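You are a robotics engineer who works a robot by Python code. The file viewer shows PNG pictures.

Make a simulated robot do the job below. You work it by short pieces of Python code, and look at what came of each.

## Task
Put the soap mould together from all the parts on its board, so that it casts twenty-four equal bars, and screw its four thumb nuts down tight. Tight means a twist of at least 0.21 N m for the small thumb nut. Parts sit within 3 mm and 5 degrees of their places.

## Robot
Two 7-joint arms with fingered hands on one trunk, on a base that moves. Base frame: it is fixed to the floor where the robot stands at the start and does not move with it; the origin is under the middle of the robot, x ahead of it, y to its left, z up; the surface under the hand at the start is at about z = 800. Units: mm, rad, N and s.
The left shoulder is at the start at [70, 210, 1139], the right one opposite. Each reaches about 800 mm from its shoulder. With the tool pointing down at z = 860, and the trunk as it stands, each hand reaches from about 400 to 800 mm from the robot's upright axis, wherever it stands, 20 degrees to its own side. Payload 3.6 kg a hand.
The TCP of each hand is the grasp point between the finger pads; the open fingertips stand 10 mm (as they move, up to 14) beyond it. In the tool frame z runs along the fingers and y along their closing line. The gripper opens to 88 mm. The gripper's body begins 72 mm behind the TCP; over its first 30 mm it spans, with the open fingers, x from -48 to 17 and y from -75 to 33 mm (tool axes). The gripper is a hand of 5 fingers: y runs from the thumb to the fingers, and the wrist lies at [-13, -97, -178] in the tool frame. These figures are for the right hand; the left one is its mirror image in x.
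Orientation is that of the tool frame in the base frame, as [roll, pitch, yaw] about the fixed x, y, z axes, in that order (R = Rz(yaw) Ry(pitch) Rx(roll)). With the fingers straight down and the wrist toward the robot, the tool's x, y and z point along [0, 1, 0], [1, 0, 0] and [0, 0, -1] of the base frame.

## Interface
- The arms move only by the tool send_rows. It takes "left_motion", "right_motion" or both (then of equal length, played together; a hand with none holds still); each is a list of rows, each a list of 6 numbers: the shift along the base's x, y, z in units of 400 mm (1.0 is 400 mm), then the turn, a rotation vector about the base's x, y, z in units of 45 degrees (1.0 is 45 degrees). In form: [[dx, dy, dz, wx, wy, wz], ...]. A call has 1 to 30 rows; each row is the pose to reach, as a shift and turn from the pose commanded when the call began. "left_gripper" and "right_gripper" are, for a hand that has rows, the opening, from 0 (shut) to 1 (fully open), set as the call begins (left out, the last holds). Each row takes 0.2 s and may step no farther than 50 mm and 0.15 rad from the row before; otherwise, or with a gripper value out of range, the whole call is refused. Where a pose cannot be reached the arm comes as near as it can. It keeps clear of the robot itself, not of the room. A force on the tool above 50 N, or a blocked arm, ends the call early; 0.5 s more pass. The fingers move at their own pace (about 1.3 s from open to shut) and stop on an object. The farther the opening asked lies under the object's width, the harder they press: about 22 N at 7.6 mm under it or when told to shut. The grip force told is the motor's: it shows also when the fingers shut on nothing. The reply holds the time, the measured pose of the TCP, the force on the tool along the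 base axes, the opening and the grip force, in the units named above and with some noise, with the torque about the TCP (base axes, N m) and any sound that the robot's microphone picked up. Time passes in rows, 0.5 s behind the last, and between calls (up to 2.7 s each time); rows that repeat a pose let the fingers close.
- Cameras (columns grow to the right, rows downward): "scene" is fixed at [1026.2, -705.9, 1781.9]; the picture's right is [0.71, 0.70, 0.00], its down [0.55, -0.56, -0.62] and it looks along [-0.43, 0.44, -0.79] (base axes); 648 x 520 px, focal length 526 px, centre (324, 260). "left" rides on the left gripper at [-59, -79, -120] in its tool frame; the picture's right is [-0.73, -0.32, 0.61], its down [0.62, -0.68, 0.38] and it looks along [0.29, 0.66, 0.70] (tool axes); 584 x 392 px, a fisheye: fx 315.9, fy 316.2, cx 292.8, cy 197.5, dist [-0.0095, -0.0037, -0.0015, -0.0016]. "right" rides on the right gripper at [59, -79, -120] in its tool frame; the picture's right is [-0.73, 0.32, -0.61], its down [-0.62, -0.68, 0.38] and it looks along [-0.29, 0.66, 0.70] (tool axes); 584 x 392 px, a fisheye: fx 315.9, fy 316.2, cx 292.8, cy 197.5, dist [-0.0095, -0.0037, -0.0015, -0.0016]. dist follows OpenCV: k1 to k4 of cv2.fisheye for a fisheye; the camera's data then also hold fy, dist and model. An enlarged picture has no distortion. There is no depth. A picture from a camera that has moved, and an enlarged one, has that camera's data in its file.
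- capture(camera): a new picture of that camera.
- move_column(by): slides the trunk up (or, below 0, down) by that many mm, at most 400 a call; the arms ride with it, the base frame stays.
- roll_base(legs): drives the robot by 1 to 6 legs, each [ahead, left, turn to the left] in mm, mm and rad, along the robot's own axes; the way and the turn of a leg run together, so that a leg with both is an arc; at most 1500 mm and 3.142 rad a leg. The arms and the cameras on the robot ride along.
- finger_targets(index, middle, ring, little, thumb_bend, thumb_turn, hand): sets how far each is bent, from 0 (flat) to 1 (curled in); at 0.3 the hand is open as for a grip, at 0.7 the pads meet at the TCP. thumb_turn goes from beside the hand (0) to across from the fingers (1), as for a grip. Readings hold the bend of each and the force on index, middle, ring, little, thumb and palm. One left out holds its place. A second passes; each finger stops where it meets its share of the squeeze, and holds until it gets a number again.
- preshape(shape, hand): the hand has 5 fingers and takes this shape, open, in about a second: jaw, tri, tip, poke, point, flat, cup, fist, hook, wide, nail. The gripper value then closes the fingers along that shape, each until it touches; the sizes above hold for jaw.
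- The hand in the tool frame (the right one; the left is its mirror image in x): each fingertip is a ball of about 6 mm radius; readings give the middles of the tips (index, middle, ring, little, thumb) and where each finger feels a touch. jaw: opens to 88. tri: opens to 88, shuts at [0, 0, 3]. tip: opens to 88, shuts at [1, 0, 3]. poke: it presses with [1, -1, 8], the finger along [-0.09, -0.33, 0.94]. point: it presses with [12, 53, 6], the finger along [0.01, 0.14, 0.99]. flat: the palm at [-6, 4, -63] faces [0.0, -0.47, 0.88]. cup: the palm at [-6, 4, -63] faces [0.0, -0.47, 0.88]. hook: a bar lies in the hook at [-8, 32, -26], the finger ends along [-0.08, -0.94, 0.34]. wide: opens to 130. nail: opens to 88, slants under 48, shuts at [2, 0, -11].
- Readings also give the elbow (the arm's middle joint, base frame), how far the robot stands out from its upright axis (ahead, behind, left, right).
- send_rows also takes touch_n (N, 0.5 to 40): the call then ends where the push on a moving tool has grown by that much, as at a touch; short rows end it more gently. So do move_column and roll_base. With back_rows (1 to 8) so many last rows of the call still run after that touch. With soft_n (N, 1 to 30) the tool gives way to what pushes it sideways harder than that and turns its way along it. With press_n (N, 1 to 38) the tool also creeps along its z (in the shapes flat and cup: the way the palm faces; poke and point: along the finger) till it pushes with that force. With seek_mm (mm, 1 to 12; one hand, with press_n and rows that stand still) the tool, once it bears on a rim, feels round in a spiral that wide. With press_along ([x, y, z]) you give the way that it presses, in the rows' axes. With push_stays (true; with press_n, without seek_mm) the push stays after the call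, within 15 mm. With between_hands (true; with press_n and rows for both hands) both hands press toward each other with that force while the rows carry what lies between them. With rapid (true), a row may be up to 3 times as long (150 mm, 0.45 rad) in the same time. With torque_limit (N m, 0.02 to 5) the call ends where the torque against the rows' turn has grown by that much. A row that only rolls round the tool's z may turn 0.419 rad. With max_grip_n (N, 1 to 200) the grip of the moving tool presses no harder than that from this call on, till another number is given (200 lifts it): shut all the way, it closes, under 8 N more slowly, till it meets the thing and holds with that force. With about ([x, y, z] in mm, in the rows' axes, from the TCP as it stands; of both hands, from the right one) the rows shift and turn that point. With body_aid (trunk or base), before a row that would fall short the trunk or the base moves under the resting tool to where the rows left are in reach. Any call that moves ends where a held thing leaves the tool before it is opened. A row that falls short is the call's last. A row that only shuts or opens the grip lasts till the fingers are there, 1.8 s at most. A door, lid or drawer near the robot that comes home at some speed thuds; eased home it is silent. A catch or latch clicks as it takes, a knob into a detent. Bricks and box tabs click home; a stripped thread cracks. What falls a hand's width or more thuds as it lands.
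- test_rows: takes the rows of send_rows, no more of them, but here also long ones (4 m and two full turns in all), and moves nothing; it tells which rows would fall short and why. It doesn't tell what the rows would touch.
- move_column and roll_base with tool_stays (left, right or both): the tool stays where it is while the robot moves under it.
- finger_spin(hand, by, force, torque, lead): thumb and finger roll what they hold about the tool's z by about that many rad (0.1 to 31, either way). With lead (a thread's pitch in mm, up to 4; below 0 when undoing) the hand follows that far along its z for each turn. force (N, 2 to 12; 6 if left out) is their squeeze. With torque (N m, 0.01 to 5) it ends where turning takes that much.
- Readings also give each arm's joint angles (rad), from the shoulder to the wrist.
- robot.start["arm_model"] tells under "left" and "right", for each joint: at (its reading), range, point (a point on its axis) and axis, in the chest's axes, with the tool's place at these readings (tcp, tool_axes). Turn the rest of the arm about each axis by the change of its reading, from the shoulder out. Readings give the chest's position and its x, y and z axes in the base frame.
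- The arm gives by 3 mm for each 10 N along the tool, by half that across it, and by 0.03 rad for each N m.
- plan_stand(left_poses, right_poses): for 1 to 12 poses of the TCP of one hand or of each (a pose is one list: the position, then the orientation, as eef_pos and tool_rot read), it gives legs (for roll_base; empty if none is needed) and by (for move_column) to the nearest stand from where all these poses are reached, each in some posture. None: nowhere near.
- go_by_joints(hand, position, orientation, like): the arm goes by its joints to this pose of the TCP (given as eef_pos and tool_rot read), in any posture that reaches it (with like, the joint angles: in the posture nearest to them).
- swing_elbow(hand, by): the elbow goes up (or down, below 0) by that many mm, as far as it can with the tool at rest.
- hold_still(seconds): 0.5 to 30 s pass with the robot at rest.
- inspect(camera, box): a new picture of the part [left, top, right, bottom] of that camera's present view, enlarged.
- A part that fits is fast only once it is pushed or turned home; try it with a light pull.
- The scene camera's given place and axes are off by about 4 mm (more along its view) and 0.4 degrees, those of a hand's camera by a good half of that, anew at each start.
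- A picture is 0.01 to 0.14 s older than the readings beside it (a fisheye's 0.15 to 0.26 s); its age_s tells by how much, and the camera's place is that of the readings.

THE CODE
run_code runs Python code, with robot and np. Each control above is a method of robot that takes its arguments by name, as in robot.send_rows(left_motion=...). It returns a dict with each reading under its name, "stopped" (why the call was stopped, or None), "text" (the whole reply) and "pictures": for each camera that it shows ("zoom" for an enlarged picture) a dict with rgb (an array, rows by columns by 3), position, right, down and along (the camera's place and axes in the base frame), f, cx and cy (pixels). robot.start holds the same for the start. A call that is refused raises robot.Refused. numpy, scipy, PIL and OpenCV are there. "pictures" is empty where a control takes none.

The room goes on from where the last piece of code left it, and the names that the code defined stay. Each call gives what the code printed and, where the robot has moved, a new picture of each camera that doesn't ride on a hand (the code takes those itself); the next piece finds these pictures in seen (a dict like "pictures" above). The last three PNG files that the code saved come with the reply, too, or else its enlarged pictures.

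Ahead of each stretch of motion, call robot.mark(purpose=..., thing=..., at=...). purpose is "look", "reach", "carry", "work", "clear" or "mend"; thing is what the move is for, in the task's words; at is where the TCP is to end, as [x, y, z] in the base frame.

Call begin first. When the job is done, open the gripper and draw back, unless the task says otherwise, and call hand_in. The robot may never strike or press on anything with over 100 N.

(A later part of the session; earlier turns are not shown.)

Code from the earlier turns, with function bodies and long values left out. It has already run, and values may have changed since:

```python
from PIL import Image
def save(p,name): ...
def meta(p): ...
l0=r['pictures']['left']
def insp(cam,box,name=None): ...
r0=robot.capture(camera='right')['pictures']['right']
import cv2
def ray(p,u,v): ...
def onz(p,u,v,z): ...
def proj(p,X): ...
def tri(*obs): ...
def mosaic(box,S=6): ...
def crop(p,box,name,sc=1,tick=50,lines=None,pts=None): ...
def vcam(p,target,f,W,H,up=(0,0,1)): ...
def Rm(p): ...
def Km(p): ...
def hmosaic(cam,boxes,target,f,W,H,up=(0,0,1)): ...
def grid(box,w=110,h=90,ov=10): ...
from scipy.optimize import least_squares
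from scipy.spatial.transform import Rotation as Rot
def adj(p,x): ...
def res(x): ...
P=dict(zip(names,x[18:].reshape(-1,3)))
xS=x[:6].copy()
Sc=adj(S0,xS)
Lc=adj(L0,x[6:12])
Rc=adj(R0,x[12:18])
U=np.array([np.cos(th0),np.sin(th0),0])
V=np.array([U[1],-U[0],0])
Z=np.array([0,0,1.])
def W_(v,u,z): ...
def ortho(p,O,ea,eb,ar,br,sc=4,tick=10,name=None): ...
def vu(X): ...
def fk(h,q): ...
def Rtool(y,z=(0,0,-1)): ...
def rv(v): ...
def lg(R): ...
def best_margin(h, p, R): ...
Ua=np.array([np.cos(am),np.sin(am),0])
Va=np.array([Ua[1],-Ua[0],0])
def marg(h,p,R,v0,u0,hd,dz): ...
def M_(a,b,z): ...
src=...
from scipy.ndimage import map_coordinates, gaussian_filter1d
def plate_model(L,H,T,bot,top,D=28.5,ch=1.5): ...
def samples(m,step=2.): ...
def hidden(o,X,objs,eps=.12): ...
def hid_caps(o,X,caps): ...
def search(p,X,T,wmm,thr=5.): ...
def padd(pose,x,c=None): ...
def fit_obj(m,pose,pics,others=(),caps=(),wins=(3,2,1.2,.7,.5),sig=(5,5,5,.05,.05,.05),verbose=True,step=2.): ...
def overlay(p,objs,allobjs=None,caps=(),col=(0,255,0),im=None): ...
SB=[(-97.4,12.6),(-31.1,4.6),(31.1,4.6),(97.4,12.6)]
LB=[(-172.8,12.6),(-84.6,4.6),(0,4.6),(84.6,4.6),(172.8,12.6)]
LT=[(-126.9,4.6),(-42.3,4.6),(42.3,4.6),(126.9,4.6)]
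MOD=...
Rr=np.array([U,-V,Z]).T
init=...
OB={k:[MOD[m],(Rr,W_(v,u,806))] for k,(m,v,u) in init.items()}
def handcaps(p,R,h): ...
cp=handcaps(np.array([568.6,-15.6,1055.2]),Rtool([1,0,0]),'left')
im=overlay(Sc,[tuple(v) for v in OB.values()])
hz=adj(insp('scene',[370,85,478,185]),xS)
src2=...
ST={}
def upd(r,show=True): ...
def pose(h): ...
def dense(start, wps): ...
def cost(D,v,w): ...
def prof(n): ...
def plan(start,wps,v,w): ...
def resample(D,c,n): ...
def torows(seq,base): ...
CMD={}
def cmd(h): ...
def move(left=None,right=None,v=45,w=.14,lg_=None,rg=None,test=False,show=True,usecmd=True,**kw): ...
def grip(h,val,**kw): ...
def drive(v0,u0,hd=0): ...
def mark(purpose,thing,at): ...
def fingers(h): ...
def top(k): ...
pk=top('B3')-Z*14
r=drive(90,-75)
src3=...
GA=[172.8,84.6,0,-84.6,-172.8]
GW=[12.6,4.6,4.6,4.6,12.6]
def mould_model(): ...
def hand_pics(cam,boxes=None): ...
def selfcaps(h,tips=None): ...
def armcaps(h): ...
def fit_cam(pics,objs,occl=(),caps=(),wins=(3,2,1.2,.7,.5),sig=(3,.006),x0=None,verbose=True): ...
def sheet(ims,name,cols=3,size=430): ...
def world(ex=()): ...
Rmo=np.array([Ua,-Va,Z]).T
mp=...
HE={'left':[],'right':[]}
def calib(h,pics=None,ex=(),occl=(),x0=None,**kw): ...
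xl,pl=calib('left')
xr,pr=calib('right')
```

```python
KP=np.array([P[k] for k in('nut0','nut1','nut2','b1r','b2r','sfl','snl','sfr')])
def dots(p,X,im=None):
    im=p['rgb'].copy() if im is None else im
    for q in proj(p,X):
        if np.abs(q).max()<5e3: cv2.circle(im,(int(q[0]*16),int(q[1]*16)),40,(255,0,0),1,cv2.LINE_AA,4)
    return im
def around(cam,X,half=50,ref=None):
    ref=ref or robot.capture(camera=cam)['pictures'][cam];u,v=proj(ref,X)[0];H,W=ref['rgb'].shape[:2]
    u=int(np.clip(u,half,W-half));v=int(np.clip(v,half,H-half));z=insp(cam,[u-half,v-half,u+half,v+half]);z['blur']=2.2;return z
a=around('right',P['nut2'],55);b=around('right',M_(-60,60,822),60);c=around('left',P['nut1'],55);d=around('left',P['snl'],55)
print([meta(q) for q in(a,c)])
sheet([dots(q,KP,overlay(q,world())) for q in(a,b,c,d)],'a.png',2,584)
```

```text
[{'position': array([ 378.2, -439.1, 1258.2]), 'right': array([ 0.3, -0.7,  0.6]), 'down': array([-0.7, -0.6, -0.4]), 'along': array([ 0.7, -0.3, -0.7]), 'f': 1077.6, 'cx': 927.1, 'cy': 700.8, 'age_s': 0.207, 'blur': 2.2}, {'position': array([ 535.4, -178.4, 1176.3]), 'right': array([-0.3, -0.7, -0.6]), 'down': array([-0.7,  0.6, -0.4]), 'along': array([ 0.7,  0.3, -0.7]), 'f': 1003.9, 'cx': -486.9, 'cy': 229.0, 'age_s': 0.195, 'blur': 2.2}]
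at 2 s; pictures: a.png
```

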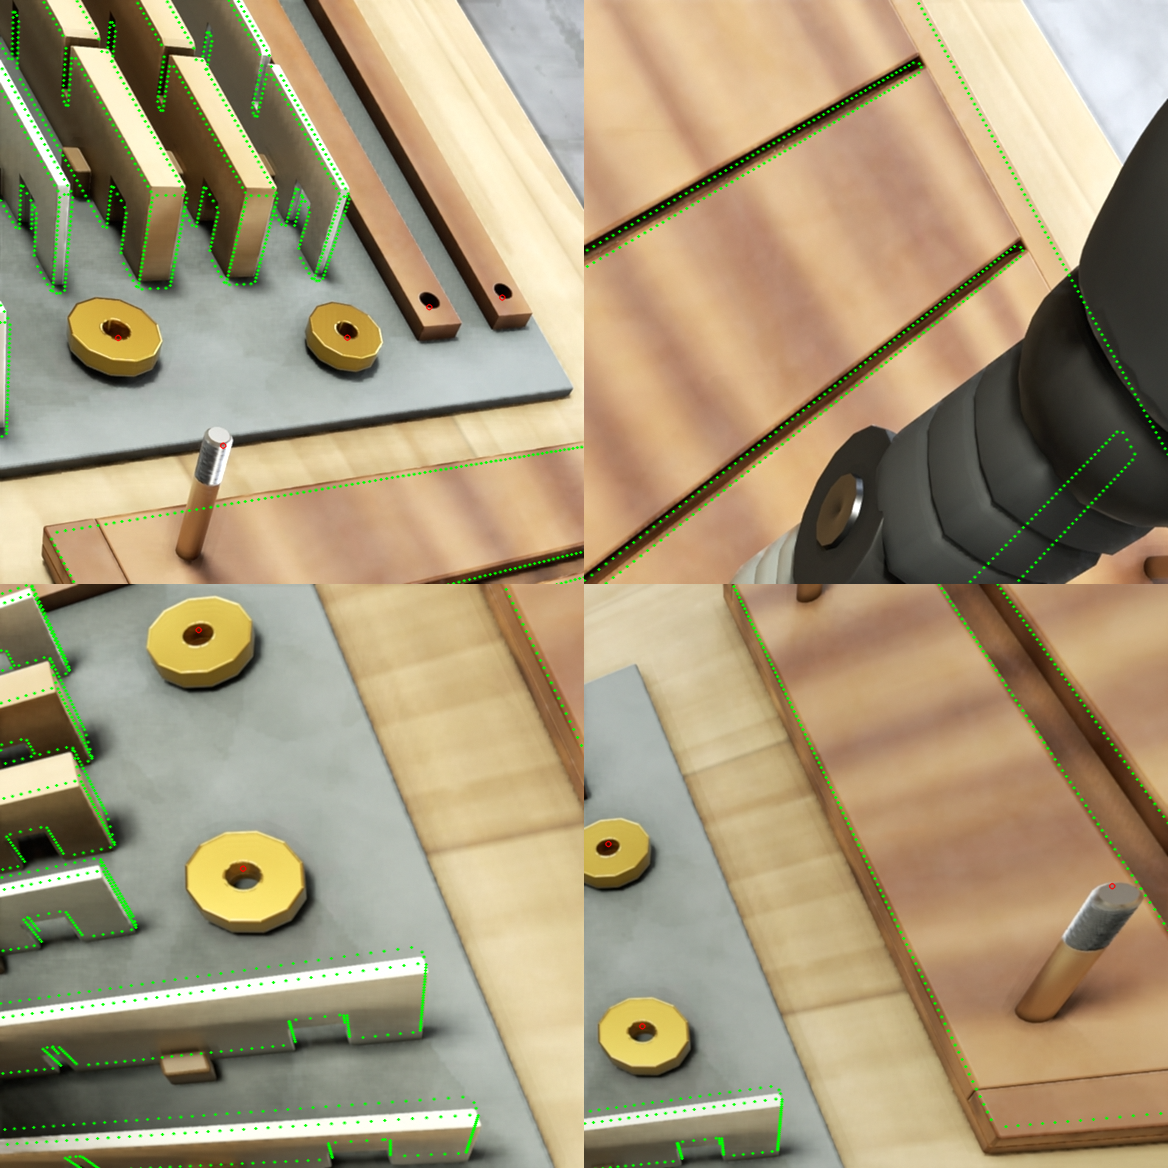

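```python
src4=r'''
def geom(p,X,T):
    d=X-p['position'];dist=np.linalg.norm(d,axis=1);e=np.cross(T,d/dist[:,None]);sn=np.linalg.norm(e,axis=1);e/=sn[:,None]+1e-9
    q=proj(p,X);tg=proj(p,X+T*.2)-q;tg/=np.linalg.norm(tg,axis=1)[:,None]+1e-9;n=np.stack([-tg[:,1],tg[:,0]],1)
    ppm=np.abs(((proj(p,X+e*.2)-q)*n).sum(1))/.2+1e-6
    return q,tg,n,ppm,(sn>.15)&((d@p['along'])>.3*dist)
def search(p,X,T,wmm,thr=5.):
    if len(X)==0: return np.zeros(0,int),0,0,0
    q,tg,n,ppm,ok=geom(p,X,T);H,W=p['rgb'].shape[:2];w=np.maximum(wmm*ppm,2.);mg=w+4
    ok&=(q[:,0]>mg)&(q[:,0]<W-mg)&(q[:,1]>mg)&(q[:,1]<H-mg)
    idx=np.where(ok)[0]
    if len(idx)==0: return idx,np.zeros((0,2)),np.zeros((0,2)),np.zeros(0)
    wm=w[idx].max();s=np.arange(-np.ceil(wm)-3,np.ceil(wm)+3.01,.5)
    prof=0
    for k in(-2,-1,0,1,2):
        c=(q[idx,None,:]+s[None,:,None]*n[idx,None,:]+k*tg[idx,None,:]).astype(np.float32)
        prof=prof+cv2.remap(p['rgb'],c[...,0],c[...,1],cv2.INTER_LINEAR).astype(np.float32)/5
    g=np.linalg.norm(gaussian_filter1d(prof,p.get('blur',1.6),axis=1,order=1),axis=2)*2/1.73
    pk=(g[:,1:-1]>=g[:,:-2])&(g[:,1:-1]>g[:,2:])&(np.abs(s[None,1:-1])<=w[idx,None])&(g[:,1:-1]>thr)
    sc=np.where(pk,np.sqrt(g[:,1:-1])*np.exp(-.5*(s[None,1:-1]/(w[idx,None]*.6))**2),0)
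    j=sc.argmax(1)+1;good=sc.max(1)>0;ii=np.arange(len(idx))
    a,b,c=g[ii,j-1],g[ii,j],g[ii,j+1];off=s[j]+.25*(a-c)/np.minimum(a-2*b+c,-1e-6)
    m=q[idx]+off[:,None]*n[idx]
    return idx[good],m[good],n[idx][good],(np.minimum(b/15,1)/np.maximum(ppm[idx],2.5))[good]
def profiles(p,X,T,wmm):
    # edge strength along the normal, in mm; and the normal's 3D direction
    q,tg,n,ppm,ok=geom(p,X,T);H,W=p['rgb'].shape[:2];ok&=(q[:,0]>5)&(q[:,0]<W-5)&(q[:,1]>5)&(q[:,1]<H-5);i=np.where(ok)[0]
    if len(i)==0: return None
    s=np.arange(-wmm,wmm+.01,.15);pr=0
    for k in(-2,0,2):
        c=(q[i,None,:]+(s[None,:]*ppm[i,None])[...,None]*n[i,None,:]+k*tg[i,None,:]).astype(np.float32)
        pr=pr+cv2.remap(p['rgb'],c[...,0],c[...,1],cv2.INTER_LINEAR,borderMode=cv2.BORDER_REPLICATE).astype(np.float32)/3
    g=np.sqrt(np.linalg.norm(gaussian_filter1d(pr,2,axis=1,order=1),axis=2));g=gaussian_filter1d(g,1.5,axis=1);g-=g.mean(1,keepdims=True)
    J=np.stack([((proj(p,X[i]+e*.2)-q[i])*n[i]).sum(1)/.2/ppm[i] for e in np.eye(3)],1)
    return g,J,X[i]
def coarse(G,c,sig,wmm,n=2500,it=7,seed=0):
    # cross-entropy search of the rigid motion (about c) that puts the samples on edges
    G=[x for x in G if x is not None];g=np.vstack([x[0] for x in G]);J=np.vstack([x[1] for x in G]);X=np.vstack([x[2] for x in G]);rs=np.random.default_rng(seed)
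    if len(g)>1200: k=rs.choice(len(g),1200,False);g,J,X=g[k],J[k],X[k]
    A=np.hstack([J,np.cross(X-c,J)]);sig=np.array(sig,float);ii=np.arange(len(g))[None,:]
    def sc(x):
        j=np.clip(np.round((x@A.T+wmm)/.15).astype(int),0,g.shape[1]-1);return g[ii,j].mean(1)-.004*((x/sig)**2).sum(1)
    x=rs.normal(size=(n*2,6))*sig*rs.uniform(.2,1,size=(n*2,1));k=.35
    for _ in range(it):
        s=sc(x);el=x[np.argsort(-s)[:25]];x=np.vstack([el,el[rs.integers(0,25,n)]+rs.normal(size=(n,6))*sig*k*rs.uniform(.2,1,size=(n,1))]);k*=.6
    s=sc(x);return x[s.argmax()],s.max()
def find_obj(m,pose_,pics,others=(),caps=(),sig=(2.5,2.5,2.5,.04,.02,.02),wmm=7,**kw):
    Pl,Tl=samples(m,2.5);R,t=pose_;X=Pl@R.T+t;T=Tl@R.T;c=t+R@np.array([0,0,m.get('H',0)/2]);G=[]
    for p in pics:
        v=~hidden(p['position'],X,[(m,pose_)]+list(others))&~hid_caps(p['position'],X,caps)
        if v.any():G.append(profiles(p,X[v],T[v],wmm))
    B=np.kron(np.eye(2),R)   # sig is given in the object's axes
    G=[(g,J@R,(Xx-c)@R) for g,J,Xx in [q for q in G if q is not None]]
    x,s=coarse(G,np.zeros(3),sig,wmm);x=B@x;print('coarse',x[:3],np.degrees(x[3:]),round(float(s),2))
    return fit_obj(m,padd(pose_,x,c),pics,others,caps,wins=(1.2,.8,.6,.5),**kw)
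def find_cam(pics,objs,occl=(),caps=(),x0=None,sig=(2,2,2,.004,.004,.004),wmm=7):
    X=[];T=[]
    for m,(R,t) in objs:
        Pl,Tl=samples(m,4.);X.append(Pl@R.T+t);T.append(Tl@R.T)
    X=np.vstack(X);T=np.vstack(T);o=pics[0]['position'];x0=np.zeros(6) if x0 is None else x0
    v=~hidden(o,X,list(objs)+list(occl))&~hid_caps(o,X,caps)
    x,s=coarse([profiles(adj(p,x0),X[v],T[v],wmm) for p in pics],o,sig,wmm)
    return fit_cam(pics,objs,occl,caps,wins=(1.2,.8,.6,.5),x0=x0-x)
def calib(h,pics=None,ex=(),occl=(),x0=None,**kw):
    pics=pics or hand_pics(h);p,R=pose(h);o='left' if h=='right' else 'right'
    x=find_cam(pics,world(ex),occl,caps=selfcaps(h)+armcaps(o),x0=x0,**kw);HE[h].append((p,R,x,np.array(pics[0]['position'])))
    print(h,'in tool frame',(R.T@x[:3]).round(2).tolist(),np.degrees(R.T@x[3:]).round(2).tolist());return x,[adj(q,x) for q in pics]
'''
exec(src4)
OB['mould'][1]=(Rmo,M_(0.1,0,822))
HE={'left':[],'right':[]}
xl,pl=calib('left',hand_pics('left',grid([240,20,584,330],130,130,6)));xr,pr=calib('right',hand_pics('right',grid([0,20,340,392],130,130,6)))
sheet([dots(q,KP,overlay(q,world())) for q in(adj(a,xr),adj(b,xr),adj(c,xl),adj(d,xl))],'a.png',2,584)
```

```text
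cam n 4072 med 0.08 [2.91, -2.79, -1.36] [0.15, 0.13, 0.09]
left in tool frame [-2.8, 2.91, 1.35] [0.13, 0.15, -0.09]
cam n 6165 med 0.11 [0.65, -3.96, -2.42] [0.17, 0.13, 0.2]
right in tool frame [-3.97, 0.65, 2.41] [0.13, 0.17, -0.2]
at 2 s; pictures: a.png
```

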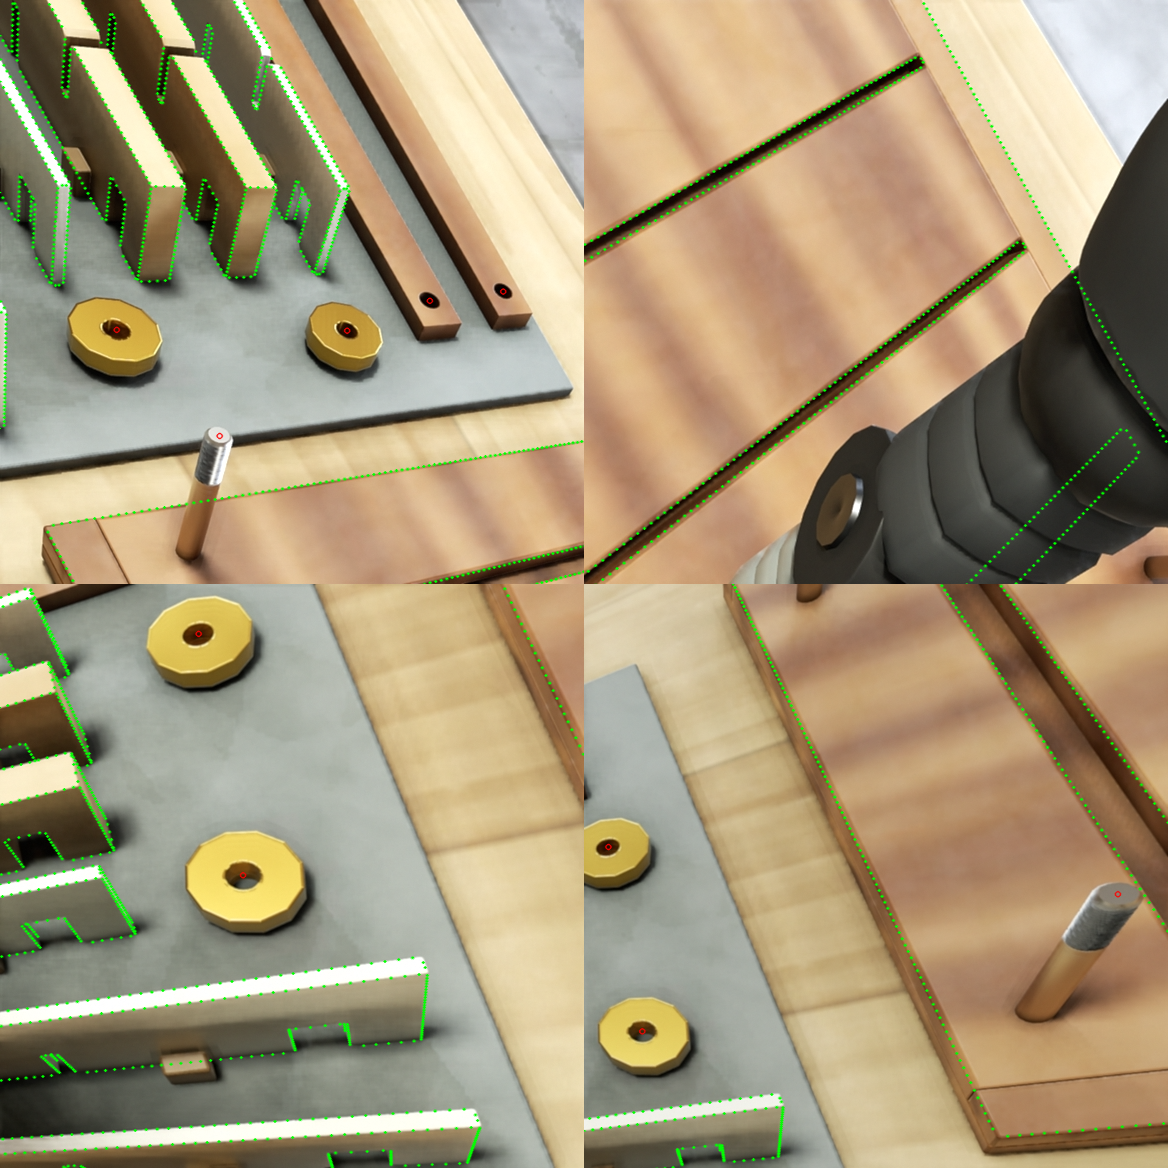

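```python
RV=Rtool(V);pk=top('B3')-Z*14
Xb=np.array([1.,0,0]);Yb=np.array([0,1.,0])
def rb(x,y,z): return np.array([ST['robot x, y, heading'][0]+x,ST['robot x, y, heading'][1]+y,z])
RLh=Rtool(Xb,-Yb);RRh=Rtool(Xb,Yb)
move(left=[(pk+Z*90,RV,50),(pk,RV),(pk+Z*90,RV,30),(rb(470,20,1080),RLh)],right=[(rb(470,-60,1080),RRh)],test=True)
mark('reach','end wall (thick tall plate)',pk)
r=move(left=[(pk+Z*90,RV,50),(pk+Z*36,RV)],lg_=.29)
fingers('left');print(ST['left_joint angles'],ST['left_elbow'],ST['chest position'],pose('left')[0]-CMD['left'][0],np.degrees(lg(pose('left')[1]@RV.T)))
xl,pl=calib('left',hand_pics('left',grid([200,60,584,392],130,130,6)))
a=adj(around('left',pose('left')[0],80),xl);hz=adj(around('scene',pose('left')[0]+[8,5,20],45),xS)
tips=lambda h:np.array(ST[h+'_fingertips'])@pose(h)[1].T+pose(h)[0]
sheet([dots(q,tips('left'),overlay(q,world(),caps=selfcaps('left'))) for q in(a,hz)],'a.png',2,640)
```

```text
24 rows: every row is in reach
left fingertips at the last pose, as now bent (base frame): [[565.0, -86.0, 1086.0], [566.0, -87.0, 1072.0], [566.0, -84.0, 1058.0], [564.0, -68.0, 1045.0], [466.0, -85.0, 1081.0]]
right fingertips at the last pose, as now bent (base frame): [[565.0, -162.0, 1085.0], [566.0, -161.0, 1071.0], [566.0, -164.0, 1057.0], [564.0, -180.0, 1044.0], [466.0, -163.0, 1080.0]]
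t 5.2 stop None
 l vu [607.8 442.3 897.9] F [-0.1, 0.1, 0.8] T [0.0, -0.01, -0.02] w 25.3 g 0.0
 r vu [ 633.6 -241.2 1137.4] F [0.1, -0.2, -0.6] T [0.02, -0.04, 0.03] w 87.8 g 0.1
left [[-4.7, 17.9, 3.5], [9.6, 18.6, 3.3], [24.0, 18.2, -0.3], [35.5, 20.3, -9.3], [-0.3, -19.1, 2.2]] [0.0, 0.0, 0.0, 0.1, 0.0, 0.1] [0.58, 0.58, 0.58, 0.58, 0.58, 1.0]
[1.501, 0.627, -1.663, 1.016, 1.66, -0.782, -0.106] [379.1, 256.1, 1116.8] [48.5, -106.4, 1140.0] [-2.3  1.9  2. ] [-0.1 -0.   0. ]
cam n 3339 med 0.09 [3.0, 2.29, -3.57] [-0.19, 0.06, 0.11]
left in tool frame [3.4, 1.65, 3.56] [-0.03, -0.19, -0.11]
at 5 s; pictures: scene, a.png
```

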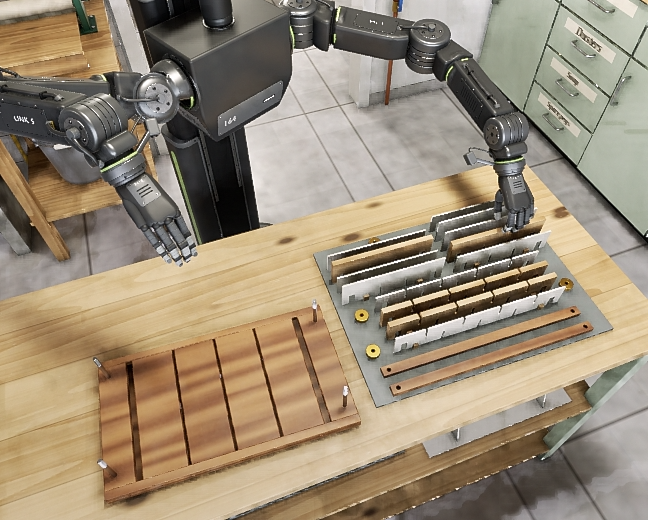

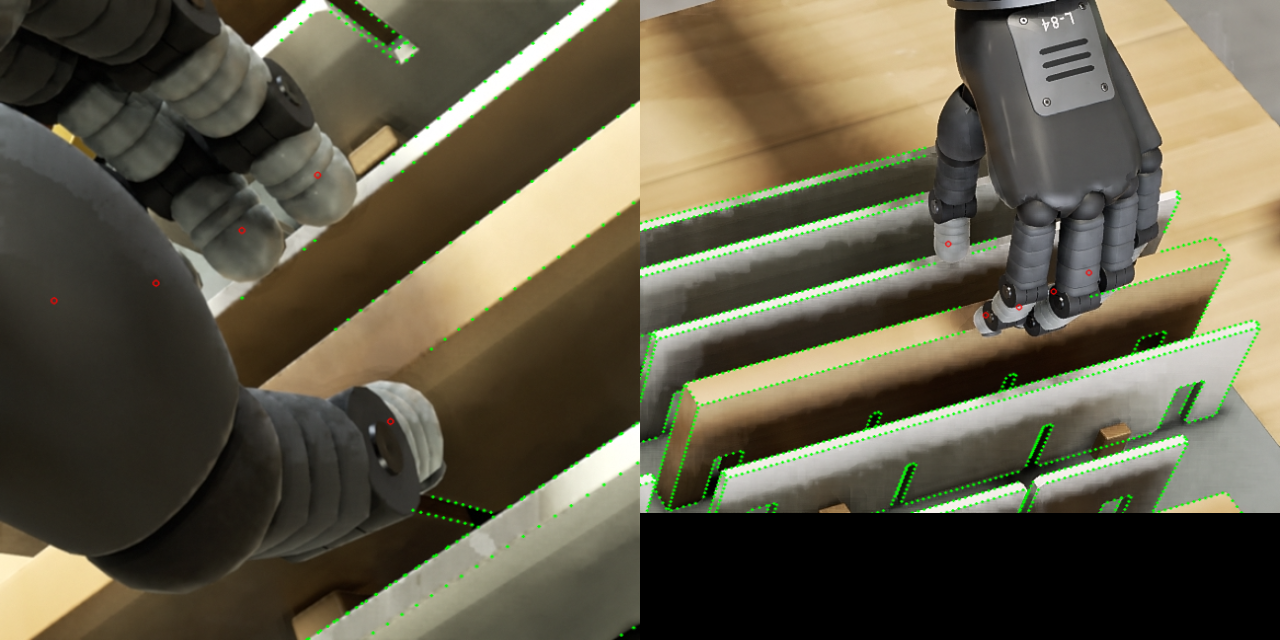

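```python
def truepose(h,x,pc):
    return padd(pose(h),x,np.array(pc))
def circ(p,X,r,im):
    for Xi in X:
        d=Xi-p['position'];d/=np.linalg.norm(d);e1=np.cross(d,Z);e1/=np.linalg.norm(e1);e2=np.cross(d,e1);t=np.linspace(0,2*np.pi,40)[:,None]
        q=proj(p,Xi+r*(np.cos(t)*e1+np.sin(t)*e2));cv2.polylines(im,[np.round(q*16).astype(np.int32)],True,(255,0,0),1,cv2.LINE_AA,4)
    return im
def tp(h,x,pc):
    p,R=pose(h);R2,p2=padd((R,p),x,np.array(pc));return p2,R2
pt,Rt=tp('left',xl,HE['left'][-1][3]);print(vu(pt),np.degrees(lg(Rt@RV.T)))
Tt=np.array(ST['left_fingertips'])@Rt.T+pt
a=adj(around('left',pose('left')[0],65),xl);hz=adj(around('scene',pose('left')[0]+[8,5,10],25),xS)
sheet([circ(q,Tt,6,q['rgb'].copy()) for q in(a,hz)],'a.png',2,700)
```

```text
[609.4 445.5 894.2] [-0.3  0.   0.1]
at 5 s; pictures: a.png
```

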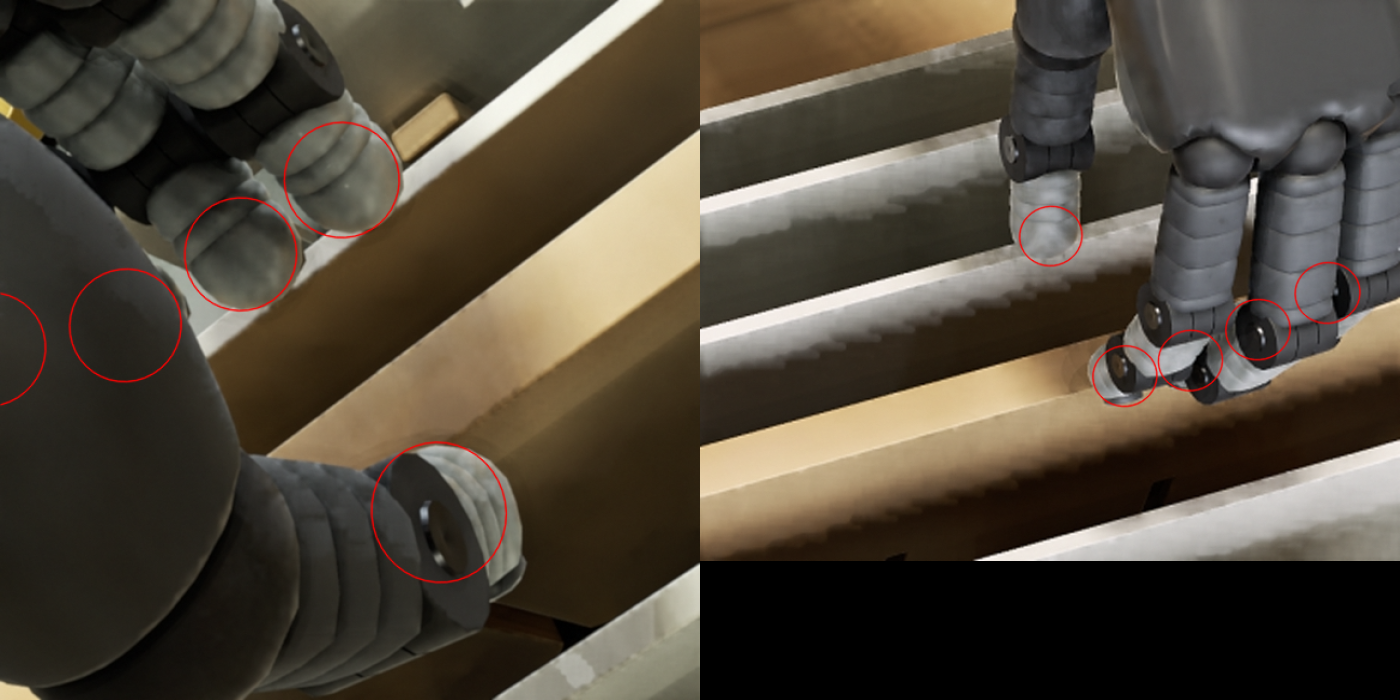

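```python
s1=584/700;s2=648/700
for nm,pa,pb in(('thumb IP',(434,532),(312,153)),('index DIP',(308,42),(420,368))):
    X,e=tri((a,pa[0]*s1,pa[1]*s1),(hz,pb[0]*s2,pb[1]*s2));print(nm,Rt.T@(X-pt),e)
def onplane(p,u,v,O,n):
    o,d=ray(p,u,v);return o+d*((O-o)@n)/(d@n)
for nm,pb,xx in(('index PIP',(453,318),-11.5),('mid PIP',(558,333),2),('mid DIP',(505,384),3),('index MCP',(512,160),-5)):
    print(nm,Rt.T@(onplane(hz,pb[0]*s2,pb[1]*s2,pt+Rt[:,0]*xx,Rt[:,0])-pt))
```

```text
thumb IP [ -7.9 -28.9 -15.1] [0.4, 0.4]
index DIP [-13.2  24.3  -9. ] [0.0, 0.0]
index PIP [-11.5  25.7 -24.6]
mid PIP [  2.   39.  -29.5]
mid DIP [ 3.  30.8 -5.3]
index MCP [ -5.   18.2 -59.3]
at 5 s; pictures: none, as the robot has not moved
```

```python
OFF={}
def setoff(h,x):
    pt,Rt=tp(h,x,HE[h][-1][3]);pc,Rc_=cmd(h);OFF[h]=(pt-pc,Rt@Rc_.T);print(h,'true vu',vu(pt),'off',OFF[h][0],np.degrees(lg(OFF[h][1])).round(2).tolist());return pt,Rt
def C(h,p,R,b=0): return (np.array(p)-OFF[h][0],OFF[h][1].T@R,b)
setoff('left',xl)
pk=top('B3')-Z*7+V*.5
mark('reach','end wall (thick tall plate)',pk)
r=move(left=[C('left',pk+Z*16,RV,5),C('left',pk,RV)],lg_=.215,v=7,touch_n=4)
fingers('left')
if not r['stopped']:
    r=grip('left',0);fingers('left');print(r['text'][-300:])
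```

```text
left true vu [609.4 445.5 894.2] off [ 2.8  2.1 -3.7] [-0.19, 0.06, 0.11]
t 6.9 stop stopped in row 5 (left hand): the force on the tool changed by as much as was asked; the commanded pose now lies on the row's line, as far along as the tool got
 l vu [609.9 439.1 883.2] F [-0.1, 0.2, -0.3] T [-0.01, 0.0, 0.0] w 17.6 g 0.1
 r vu [ 633.8 -240.9 1137.4] F [-0.4, -0.5, -0.2] T [0.03, 0.0, -0.03] w 87.8 g 0.0
time_s: 6.9
left [[-4.3, 14.3, 2.8], [8.9, 14.8, 3.1], [22.9, 16.1, 0.1], [36.9, 17.6, -10.5], [0.2, -18.3, 2.6]] [0.0, 0.0, 0.0, 0.0, 0.1, 0.1] [0.61, 0.62, 0.61, 0.61, 0.62, 1.0]
at 7 s; pictures: scene
```

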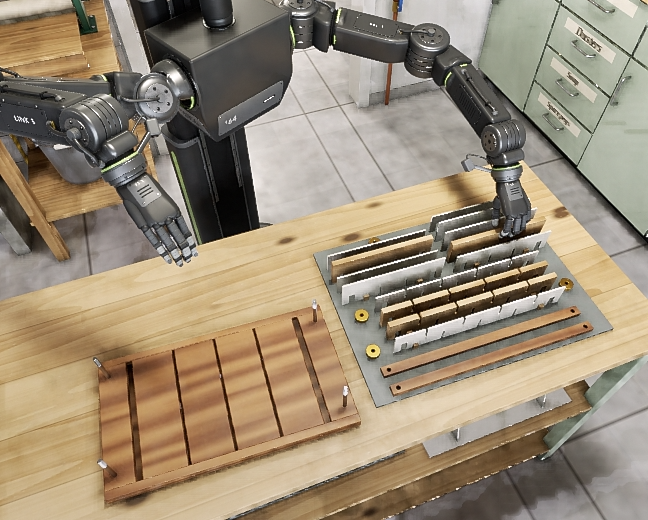

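```python
print(r['text'])
xl,pl=calib('left',hand_pics('left',grid([200,60,584,392],130,130,6)),x0=xl)
pt,Rt=setoff('left',xl);Tt=np.array(ST['left_fingertips'])@Rt.T+pt;print(vu(Tt))
a=adj(around('left',pose('left')[0],65),xl);hz=adj(around('scene',pose('left')[0]+[8,5,10],35),xS)
sheet([circ(q,Tt,6,overlay(q,world(),caps=selfcaps('left'))) for q in(a,hz)],'a.png',2,700)
```

```text
time_s: 6.9
left_eef_pos: [742.1, 118.4, 883.2]
left_tool_rot: [3.142, 0.002, 1.105]
left_force: [-0.1, 0.2, -0.3]
left_wrist_torque: [-0.01, 0.0, 0.0]
left_width: 17.6
left_finger_force: 0.1
left_shape: jaw
left_bend: [0.61, 0.62, 0.61, 0.61, 0.62, 1.0]
left_finger forces: [0.0, 0.0, 0.0, 0.0, 0.1, 0.1]
left_fingertips: [[-4.3, 14.3, 2.8], [8.9, 14.8, 3.1], [22.9, 16.1, 0.1], [36.9, 17.6, -10.5], [0.2, -18.3, 2.6]]
left_joint angles: [1.471, 0.611, -1.658, 1.002, 1.644, -0.761, -0.105]
left_elbow: [383.6, 256.0, 1108.3]
right_eef_pos: [458.1, -499.9, 1137.4]
right_tool_rot: [-3.139, -0.002, 1.573]
right_force: [-0.4, -0.5, -0.2]
right_wrist_torque: [0.03, 0.0, -0.03]
right_width: 87.8
right_finger_force: 0.0
right_shape: jaw
right_bend: [0.3, 0.3, 0.3, 0.3, 0.3, 0.97]
right_finger forces: [0.0, 0.1, 0.1, 0.0, 0.0, 0.0]
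right_fingertips: [[4.9, 48.8, 2.1], [-9.0, 50.6, 2.5], [-23.2, 50.5, 0.5], [-36.1, 47.9, -16.6], [0.5, -50.0, 1.3]]
right_joint angles: [0.487, 2.023, -0.152, 2.063, 1.85, -1.091, 0.424]
right_elbow: [81.8, -595.7, 1266.0]
left joints allow a turn about the tool's z of: [0.524, -1.745]
trunk travel left (down, up): [-675.0, 265.0]
robot x, y, heading: [47.2, -105.0, 0.003]
stands out: [750.0, 267.0, 426.0, 563.0]
chest position: [48.9, -106.2, 1139.9]
chest axes: [[1.0, 0.0003, -0.0028], [-0.0003, 1.0, 0.0004], [0.0028, -0.0004, 1.0]]
stopped in row 5 (left hand): the force on the tool changed by as much as was asked; the commanded pose now lies on the row's line, as far along as the tool got
cam n 2865 med 0.09 [3.13, 2.81, -3.02] [-0.21, 0.19, 0.24]
left in tool frame [3.92, 1.54, 3.02] [0.08, -0.28, -0.24]
left true vu [611.  442.8 879.8] off [ 2.7  2.8 -3.4] [-0.21, 0.19, 0.24]
[[625.3 438.5 877. ]
 [625.7 451.7 876.6]
 [627.  465.7 879.5]
 [628.4 479.8 890. ]
 [592.7 442.9 877.2]]
at 7 s; pictures: a.png
```

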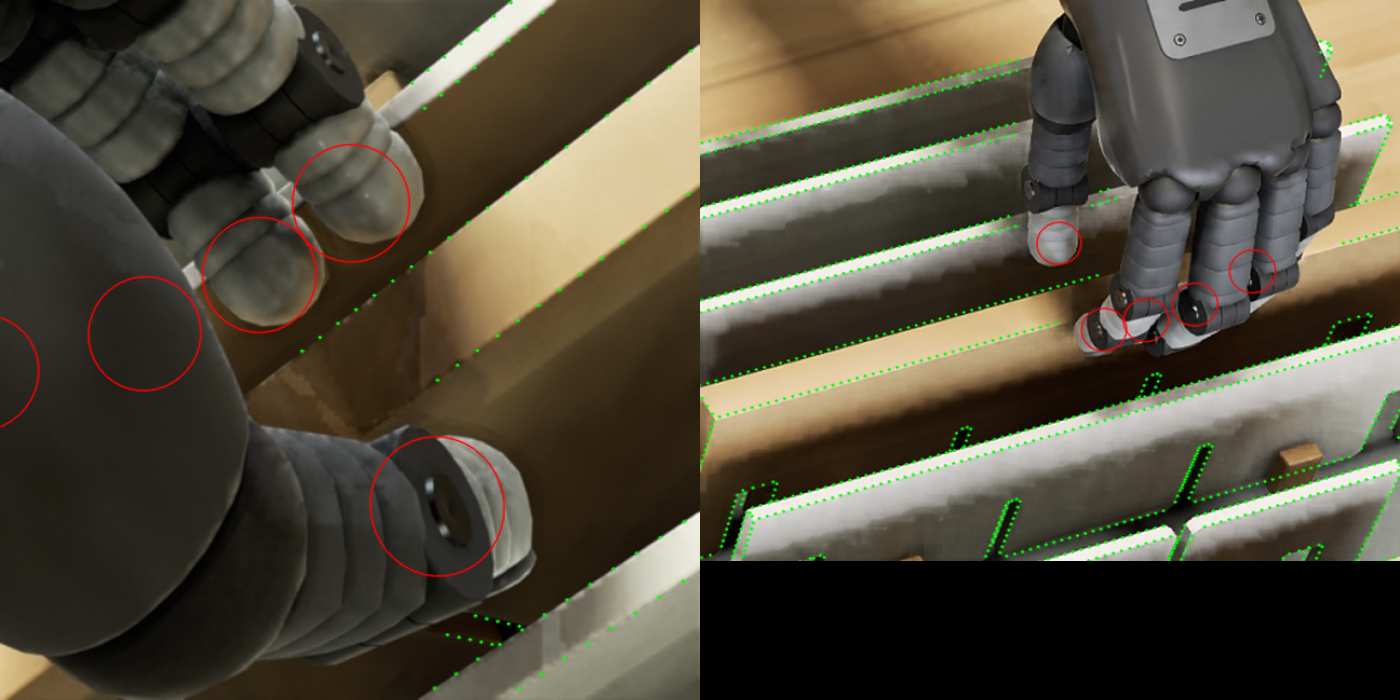

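```python
for p_,R_,x_,c_ in HE['left']: print((R_.T@(c_-p_)).round(2).tolist())
pk=top('B3')-Z*7+V*.7
r=move(left=[C('left',pk,RV)],v=6,touch_n=8)
fingers('left')
if not r['stopped']:
    r=grip('left',0);fingers('left');print(r['text'][-300:])
```

```text
[-56.9, -80.09, -120.01]
[-58.91, -78.88, -120.51]
[-59.8, -78.68, -119.75]
t 8.6 stop None
 l vu [610.3 437.9 870.5] F [-0.9, 0.2, -0.7] T [-0.01, 0.03, 0.02] w 18.1 g 0.1
 r vu [ 633.6 -241.2 1137.5] F [0.1, -0.4, 0.1] T [-0.01, -0.01, 0.0] w 87.8 g 0.0
left [[-4.3, 14.3, 2.8], [8.9, 14.8, 3.1], [22.9, 16.1, 0.1], [36.9, 17.6, -10.5], [0.5, -16.8, 2.9]] [0.1, 0.1, 0.1, 0.0, 0.1, 0.0] [0.61, 0.62, 0.61, 0.61, 0.62, 1.0]
t 10.1 stop None
 l vu [610.5 437.4 870.1] F [0.3, -1.9, 0.4] T [0.03, -0.04, -0.19] w 5.2 g 21.9
 r vu [ 633.7 -241.4 1137.4] F [-0.3, -0.2, -0.2] T [0.01, 0.02, -0.03] w 87.8 g 0.1
left [[-1.5, 8.3, 2.8], [9.2, 8.5, 2.9], [23.2, 8.7, -0.1], [35.7, 6.1, -9.5], [-0.5, -10.1, 1.4]] [12.3, 6.3, 3.8, 2.7, 21.2, 0.1] [0.67, 0.67, 0.68, 0.71, 0.67, 1.0]
 a turn about the tool's z of: [0.524, -1.745]
trunk travel left (down, up): [-675.0, 265.0]
robot x, y, heading: [47.2, -105.0, 0.003]
stands out: [744.0, 267.0, 423.0, 563.0]
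chest position: [48.7, -106.6, 1139.9]
chest axes: [[1.0, 0.0002, -0.0026], [-0.0002, 1.0, 0.0007], [0.0026, -0.0007, 1.0]]
at 10 s; pictures: scene
```

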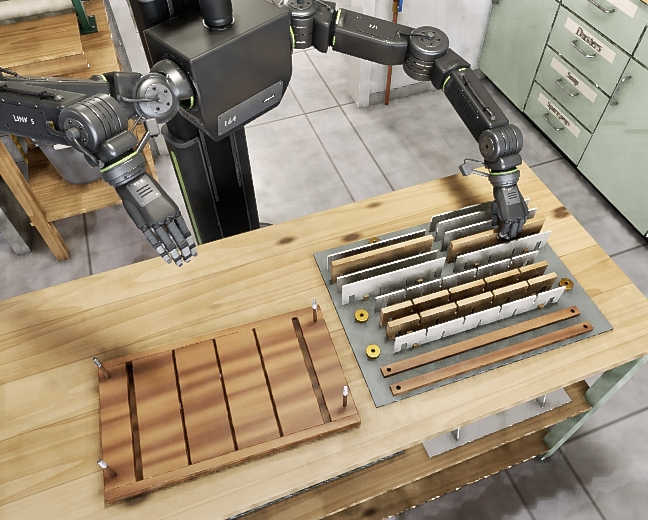

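```python
CT={}
def camtool(h,pic):
    p,R=pose(h);return R.T@(pic['position']-p),R.T@Rm(pic).T
for h,pic,(p_,e_) in(('left',l0,(robot.start['left_eef_pos'],robot.start['left_tool_rot'])),('right',r0,(robot.start['right_eef_pos'],robot.start['right_tool_rot']))):
    R_=Rot.from_euler('xyz',e_).as_matrix();print(h,(R_.T@(pic['position']-p_)).round(2).tolist(),(R_.T@Rm(pic).T).T.round(4).tolist())
for h in('left','right'):
    q=robot.capture(camera=h)['pictures'][h];c_,R_=camtool(h,q);print(h,c_.round(2).tolist(),R_.T.round(4).tolist())
xl,pl=calib('left',hand_pics('left',grid([200,60,584,392],130,130,6)),x0=xl,ex=['B3'],occl=[tuple(OB['B3'])])
pt,Rt=setoff('left',xl);Tt=np.array(ST['left_fingertips'])@Rt.T+pt;print(vu(Tt))
hs=[adj(around('scene',top('B3')+U*du-Z*25,45),xS) for du in(-70,70)]
po=find_obj(MOD['tw'],OB['B3'][1],pl+hs,world(['B3']),armcaps('left'))
a=adj(around('left',pose('left')[0],65),xl);hz=adj(around('scene',pose('left')[0]+[8,5,10],35),xS)
sheet([circ(q,Tt,6,overlay(q,world(['B3'])+[(MOD['tw'],po)],caps=selfcaps('left'))) for q in(a,hz)],'a.png',2,700)
```

```text
left [-58.26, -79.68, -120.11] [[-0.7262, -0.3222, 0.6073], [0.6238, -0.6801, 0.3851], [0.289, 0.6585, 0.6949]]
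right [59.46, -79.68, -120.05] [[-0.725, 0.3231, -0.6083], [-0.6244, -0.681, 0.3825], [-0.2907, 0.6571, 0.6955]]
left [-59.67, -78.81, -120.12] [[-0.7266, -0.3222, 0.6069], [0.6234, -0.6806, 0.385], [0.289, 0.658, 0.6953]]
right [59.81, -78.96, -118.86] [[-0.7258, 0.3225, -0.6076], [-0.6233, -0.6821, 0.3824], [-0.2911, 0.6563, 0.6961]]
cam n 2171 med 0.09 [2.25, 2.67, -2.47] [-0.18, 0.08, 0.15]
left in tool frame [3.39, 0.76, 2.5] [-0.01, -0.19, -0.15]
left true vu [611.1 440.6 867.4] off [ 2.   1.9 -2.9] [0.11, 0.12, -0.47]
[[619.4 439.  864.6]
 [619.8 449.7 864.6]
 [620.1 463.7 867.7]
 [617.7 476.2 877.1]
 [601.  440.2 866. ]]
coarse [0.1 0.2 0.2] [-0.3 -0.4  0.4] 2.77
fit n 661 med 0.04 d [-0.05, 0.06, -0.09] [-0.01, 0.1, 0.01]
at 10 s; pictures: a.png
```

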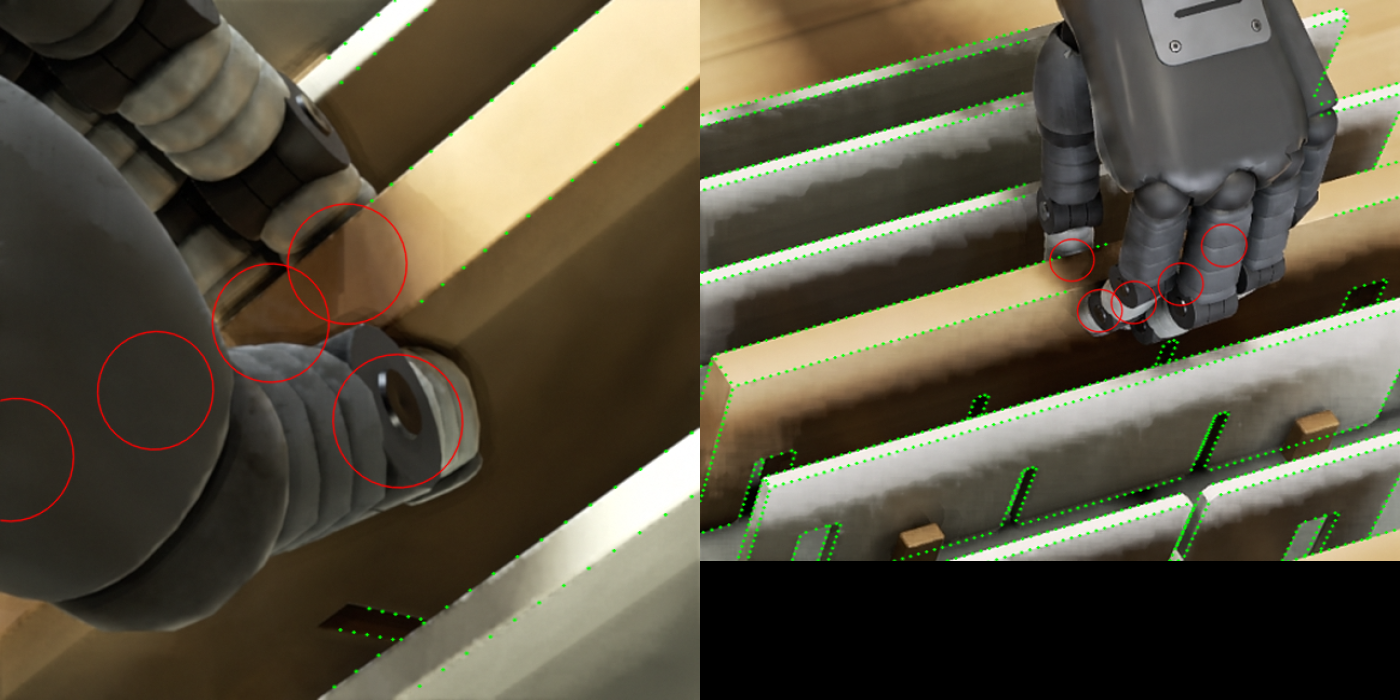

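```python
CT={'left':(np.array([-59.1,-79.1,-120.05]),Rm(dict(right=[-0.7264,-0.3222,0.6071],down=[0.6236,-0.6804,0.385],along=[0.289,0.6583,0.6951])).T),
    'right':(np.array([59.3,-79.1,-120.]),Rm(dict(right=[-0.7254,0.3228,-0.608],down=[-0.6238,-0.6816,0.3825],along=[-0.2909,0.6567,0.6958])).T)}
def toolfrom(h,pic):
    R=Rm(pic).T@CT[h][1].T;return pic['position']-R@CT[h][0],R
def rel(tool,po): return tool[1].T@po[0],tool[1].T@(po[1]-tool[0])
def comp(tool,r_): return tool[1]@r_[0],tool[1]@r_[1]+tool[0]
T0=toolfrom('left',pl[0]);G=rel(T0,po);print(G[1],G[0].round(3).tolist())
p,R=cmd('left');mark('carry','end wall (thick tall plate)',rb(470,20,1080))
r=move(left=[(p+Z*95,R)],v=18);fingers('left')
held=OB.pop('B3')
xl,pl=calib('left',hand_pics('left',grid([200,60,584,392],130,130,6)),x0=xl,occl=[(MOD['tw'],comp(pose('left'),G))])
T1=toolfrom('left',pl[0]);hs=[adj(around('scene',T1[0]+U*du-Z*25,45),xS) for du in(-70,70)]
po=find_obj(MOD['tw'],comp(T1,G),pl+hs,world(),armcaps('left'),sig=(2,3,2,.08,.03,.05),wmm=14)
G1=rel(T1,po);print(G1[1],np.degrees(lg(G1[0]@G[0].T)))
sheet([overlay(q,[(MOD['tw'],po)],caps=armcaps('left')) for q in hs+[pl[4],pl[7]]],'a.png',2,600)
```

```text
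[ 1.6 -0.6 61.5] [[1.0, -0.021, 0.006], [-0.021, -1.0, -0.007], [0.006, 0.007, -1.0]]
t 12.3 stop None
 l vu [612.  438.1 964.1] F [-0.9, 0.7, -0.9] T [-0.02, 0.0, -0.05] w 4.1 g 21.6
 r vu [ 633.7 -241.1 1137.4] F [-1.3, 0.3, -0.1] T [0.0, 0.01, -0.01] w 87.8 g 0.1
left [[-5.9, 10.0, 4.6], [9.2, 8.5, 2.9], [22.9, 8.8, -0.2], [35.2, 4.3, -10.1], [-1.1, -9.6, 2.3]] [14.1, 5.4, 4.1, 0.0, 23.6, 0.1] [0.66, 0.67, 0.69, 0.71, 0.68, 1.0]
cam n 3248 med 0.10 [0.92, 2.21, -0.6] [-0.22, 0.05, 0.21]
left in tool frame [2.38, -0.2, 0.62] [-0.05, -0.22, -0.21]
coarse [-1.2 -0.  -0.3] [0.9 2.7 7.9] 1.81
fit n 778 med 0.05 d [0.52, 1.1, 0.14] [-0.59, 0.08, -0.16]
[ 1.5 -3.3 61.6] [ 2.7 -1.  -7.7]
at 12 s; pictures: scene, a.png
```

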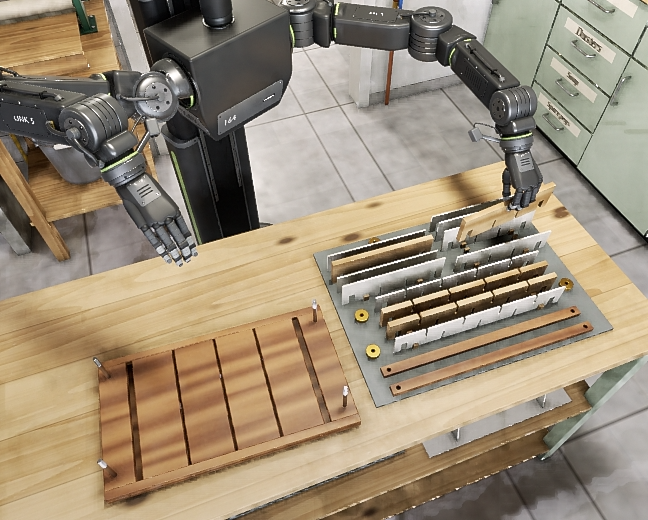

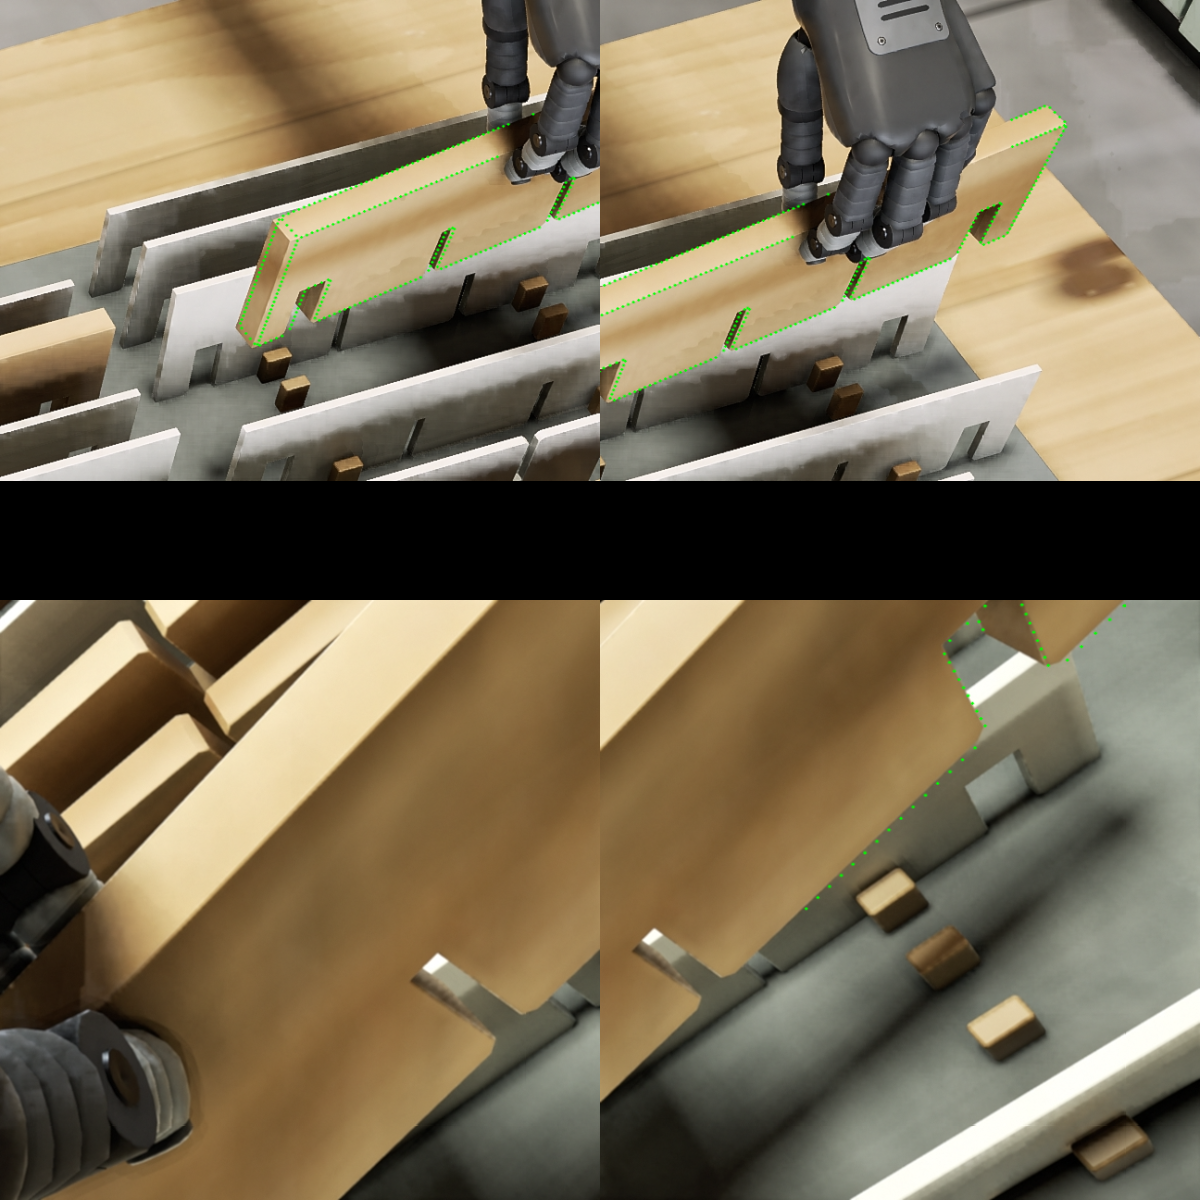

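```python
_hc=hid_caps
def hid_caps(o,X,caps):
    if caps=='auto':
        caps=armcaps('left')+armcaps('right')
        for h,k in(('left','right'),('right','left')):
            p,R=pose(h)
            if np.linalg.norm(p+R@CT[h][0]-o)<15: caps=selfcaps(h)+armcaps(k)
    return _hc(o,X,caps)
po=find_obj(MOD['tw'],po,pl+hs,world(),'auto',sig=(1,1,1,.02,.01,.01));GL=rel(T1,po);print(GL[1],np.degrees(lg(GL[0]@np.diag([1,-1,-1.]))))
def corners(m): return np.array([[x*m['L']/2,y*m['T']/2,z*m['H']] for x in(-1,1) for y in(-1,1) for z in(0,1)])
def lowest(h,wps,m,G):
    out=[]
    for tl in dense(cmd(h),wps)[::8]:
        R,t=comp(tl,G);X=corners(m)@R.T+t;out.append(round(X[:,2].min()))
    return out
def mix(A,B,s): return rv(lg(B@A.T)*s)@A
HL=rb(470,27,1080);HR=rb(470,-20,1080);p,R=cmd('left')
wl=[(p*.65+HL*.35+Z*45,mix(R,RLh,.3),120),(HL,RLh)];wr=[(HR-Yb*130+Z*10,mix(cmd('right')[1],RRh,.8),70),(HR-Yb*38,RRh)]
print(lowest('left',wl,MOD['tw'],GL))
move(left=wl,right=wr+[(HR,RRh)],test=True)
```

```text
coarse [ 0.1 -0.4  0.2] [ 0.  -0.1 -0. ] 2.1
fit n 1176 med 0.08 d [-0.04, 0.05, -0.01] [0.06, -0.03, -0.04]
[ 1.3 -3.  61.4] [ 2.3 -1.2 -8.9]
[902, 905, 908, 911, 915, 919, 925, 926, 927, 930, 934, 940, 947, 956]
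14 rows: right hand would fall short: row 11 (row 11: joint 1, 5 at its end (1 is at the shoulder); short by 19.0 mm and 0.07 rad; another posture of the arm reaches the last pose; with body_aid the robot looks for a place from which the rows are in reach)
left fingertips at the last pose, as now bent (base frame): [[528.0, -84.0, 1086.0], [527.0, -83.0, 1070.0], [526.0, -79.0, 1056.0], [522.0, -69.0, 1044.0], [509.0, -82.0, 1080.0]]
right fingertips at the last pose, as now bent (base frame): [[564.0, -122.0, 1085.0], [565.0, -121.0, 1071.0], [565.0, -124.0, 1057.0], [563.0, -140.0, 1044.0], [465.0, -123.0, 1081.0]]
at 12 s; pictures: scene
```

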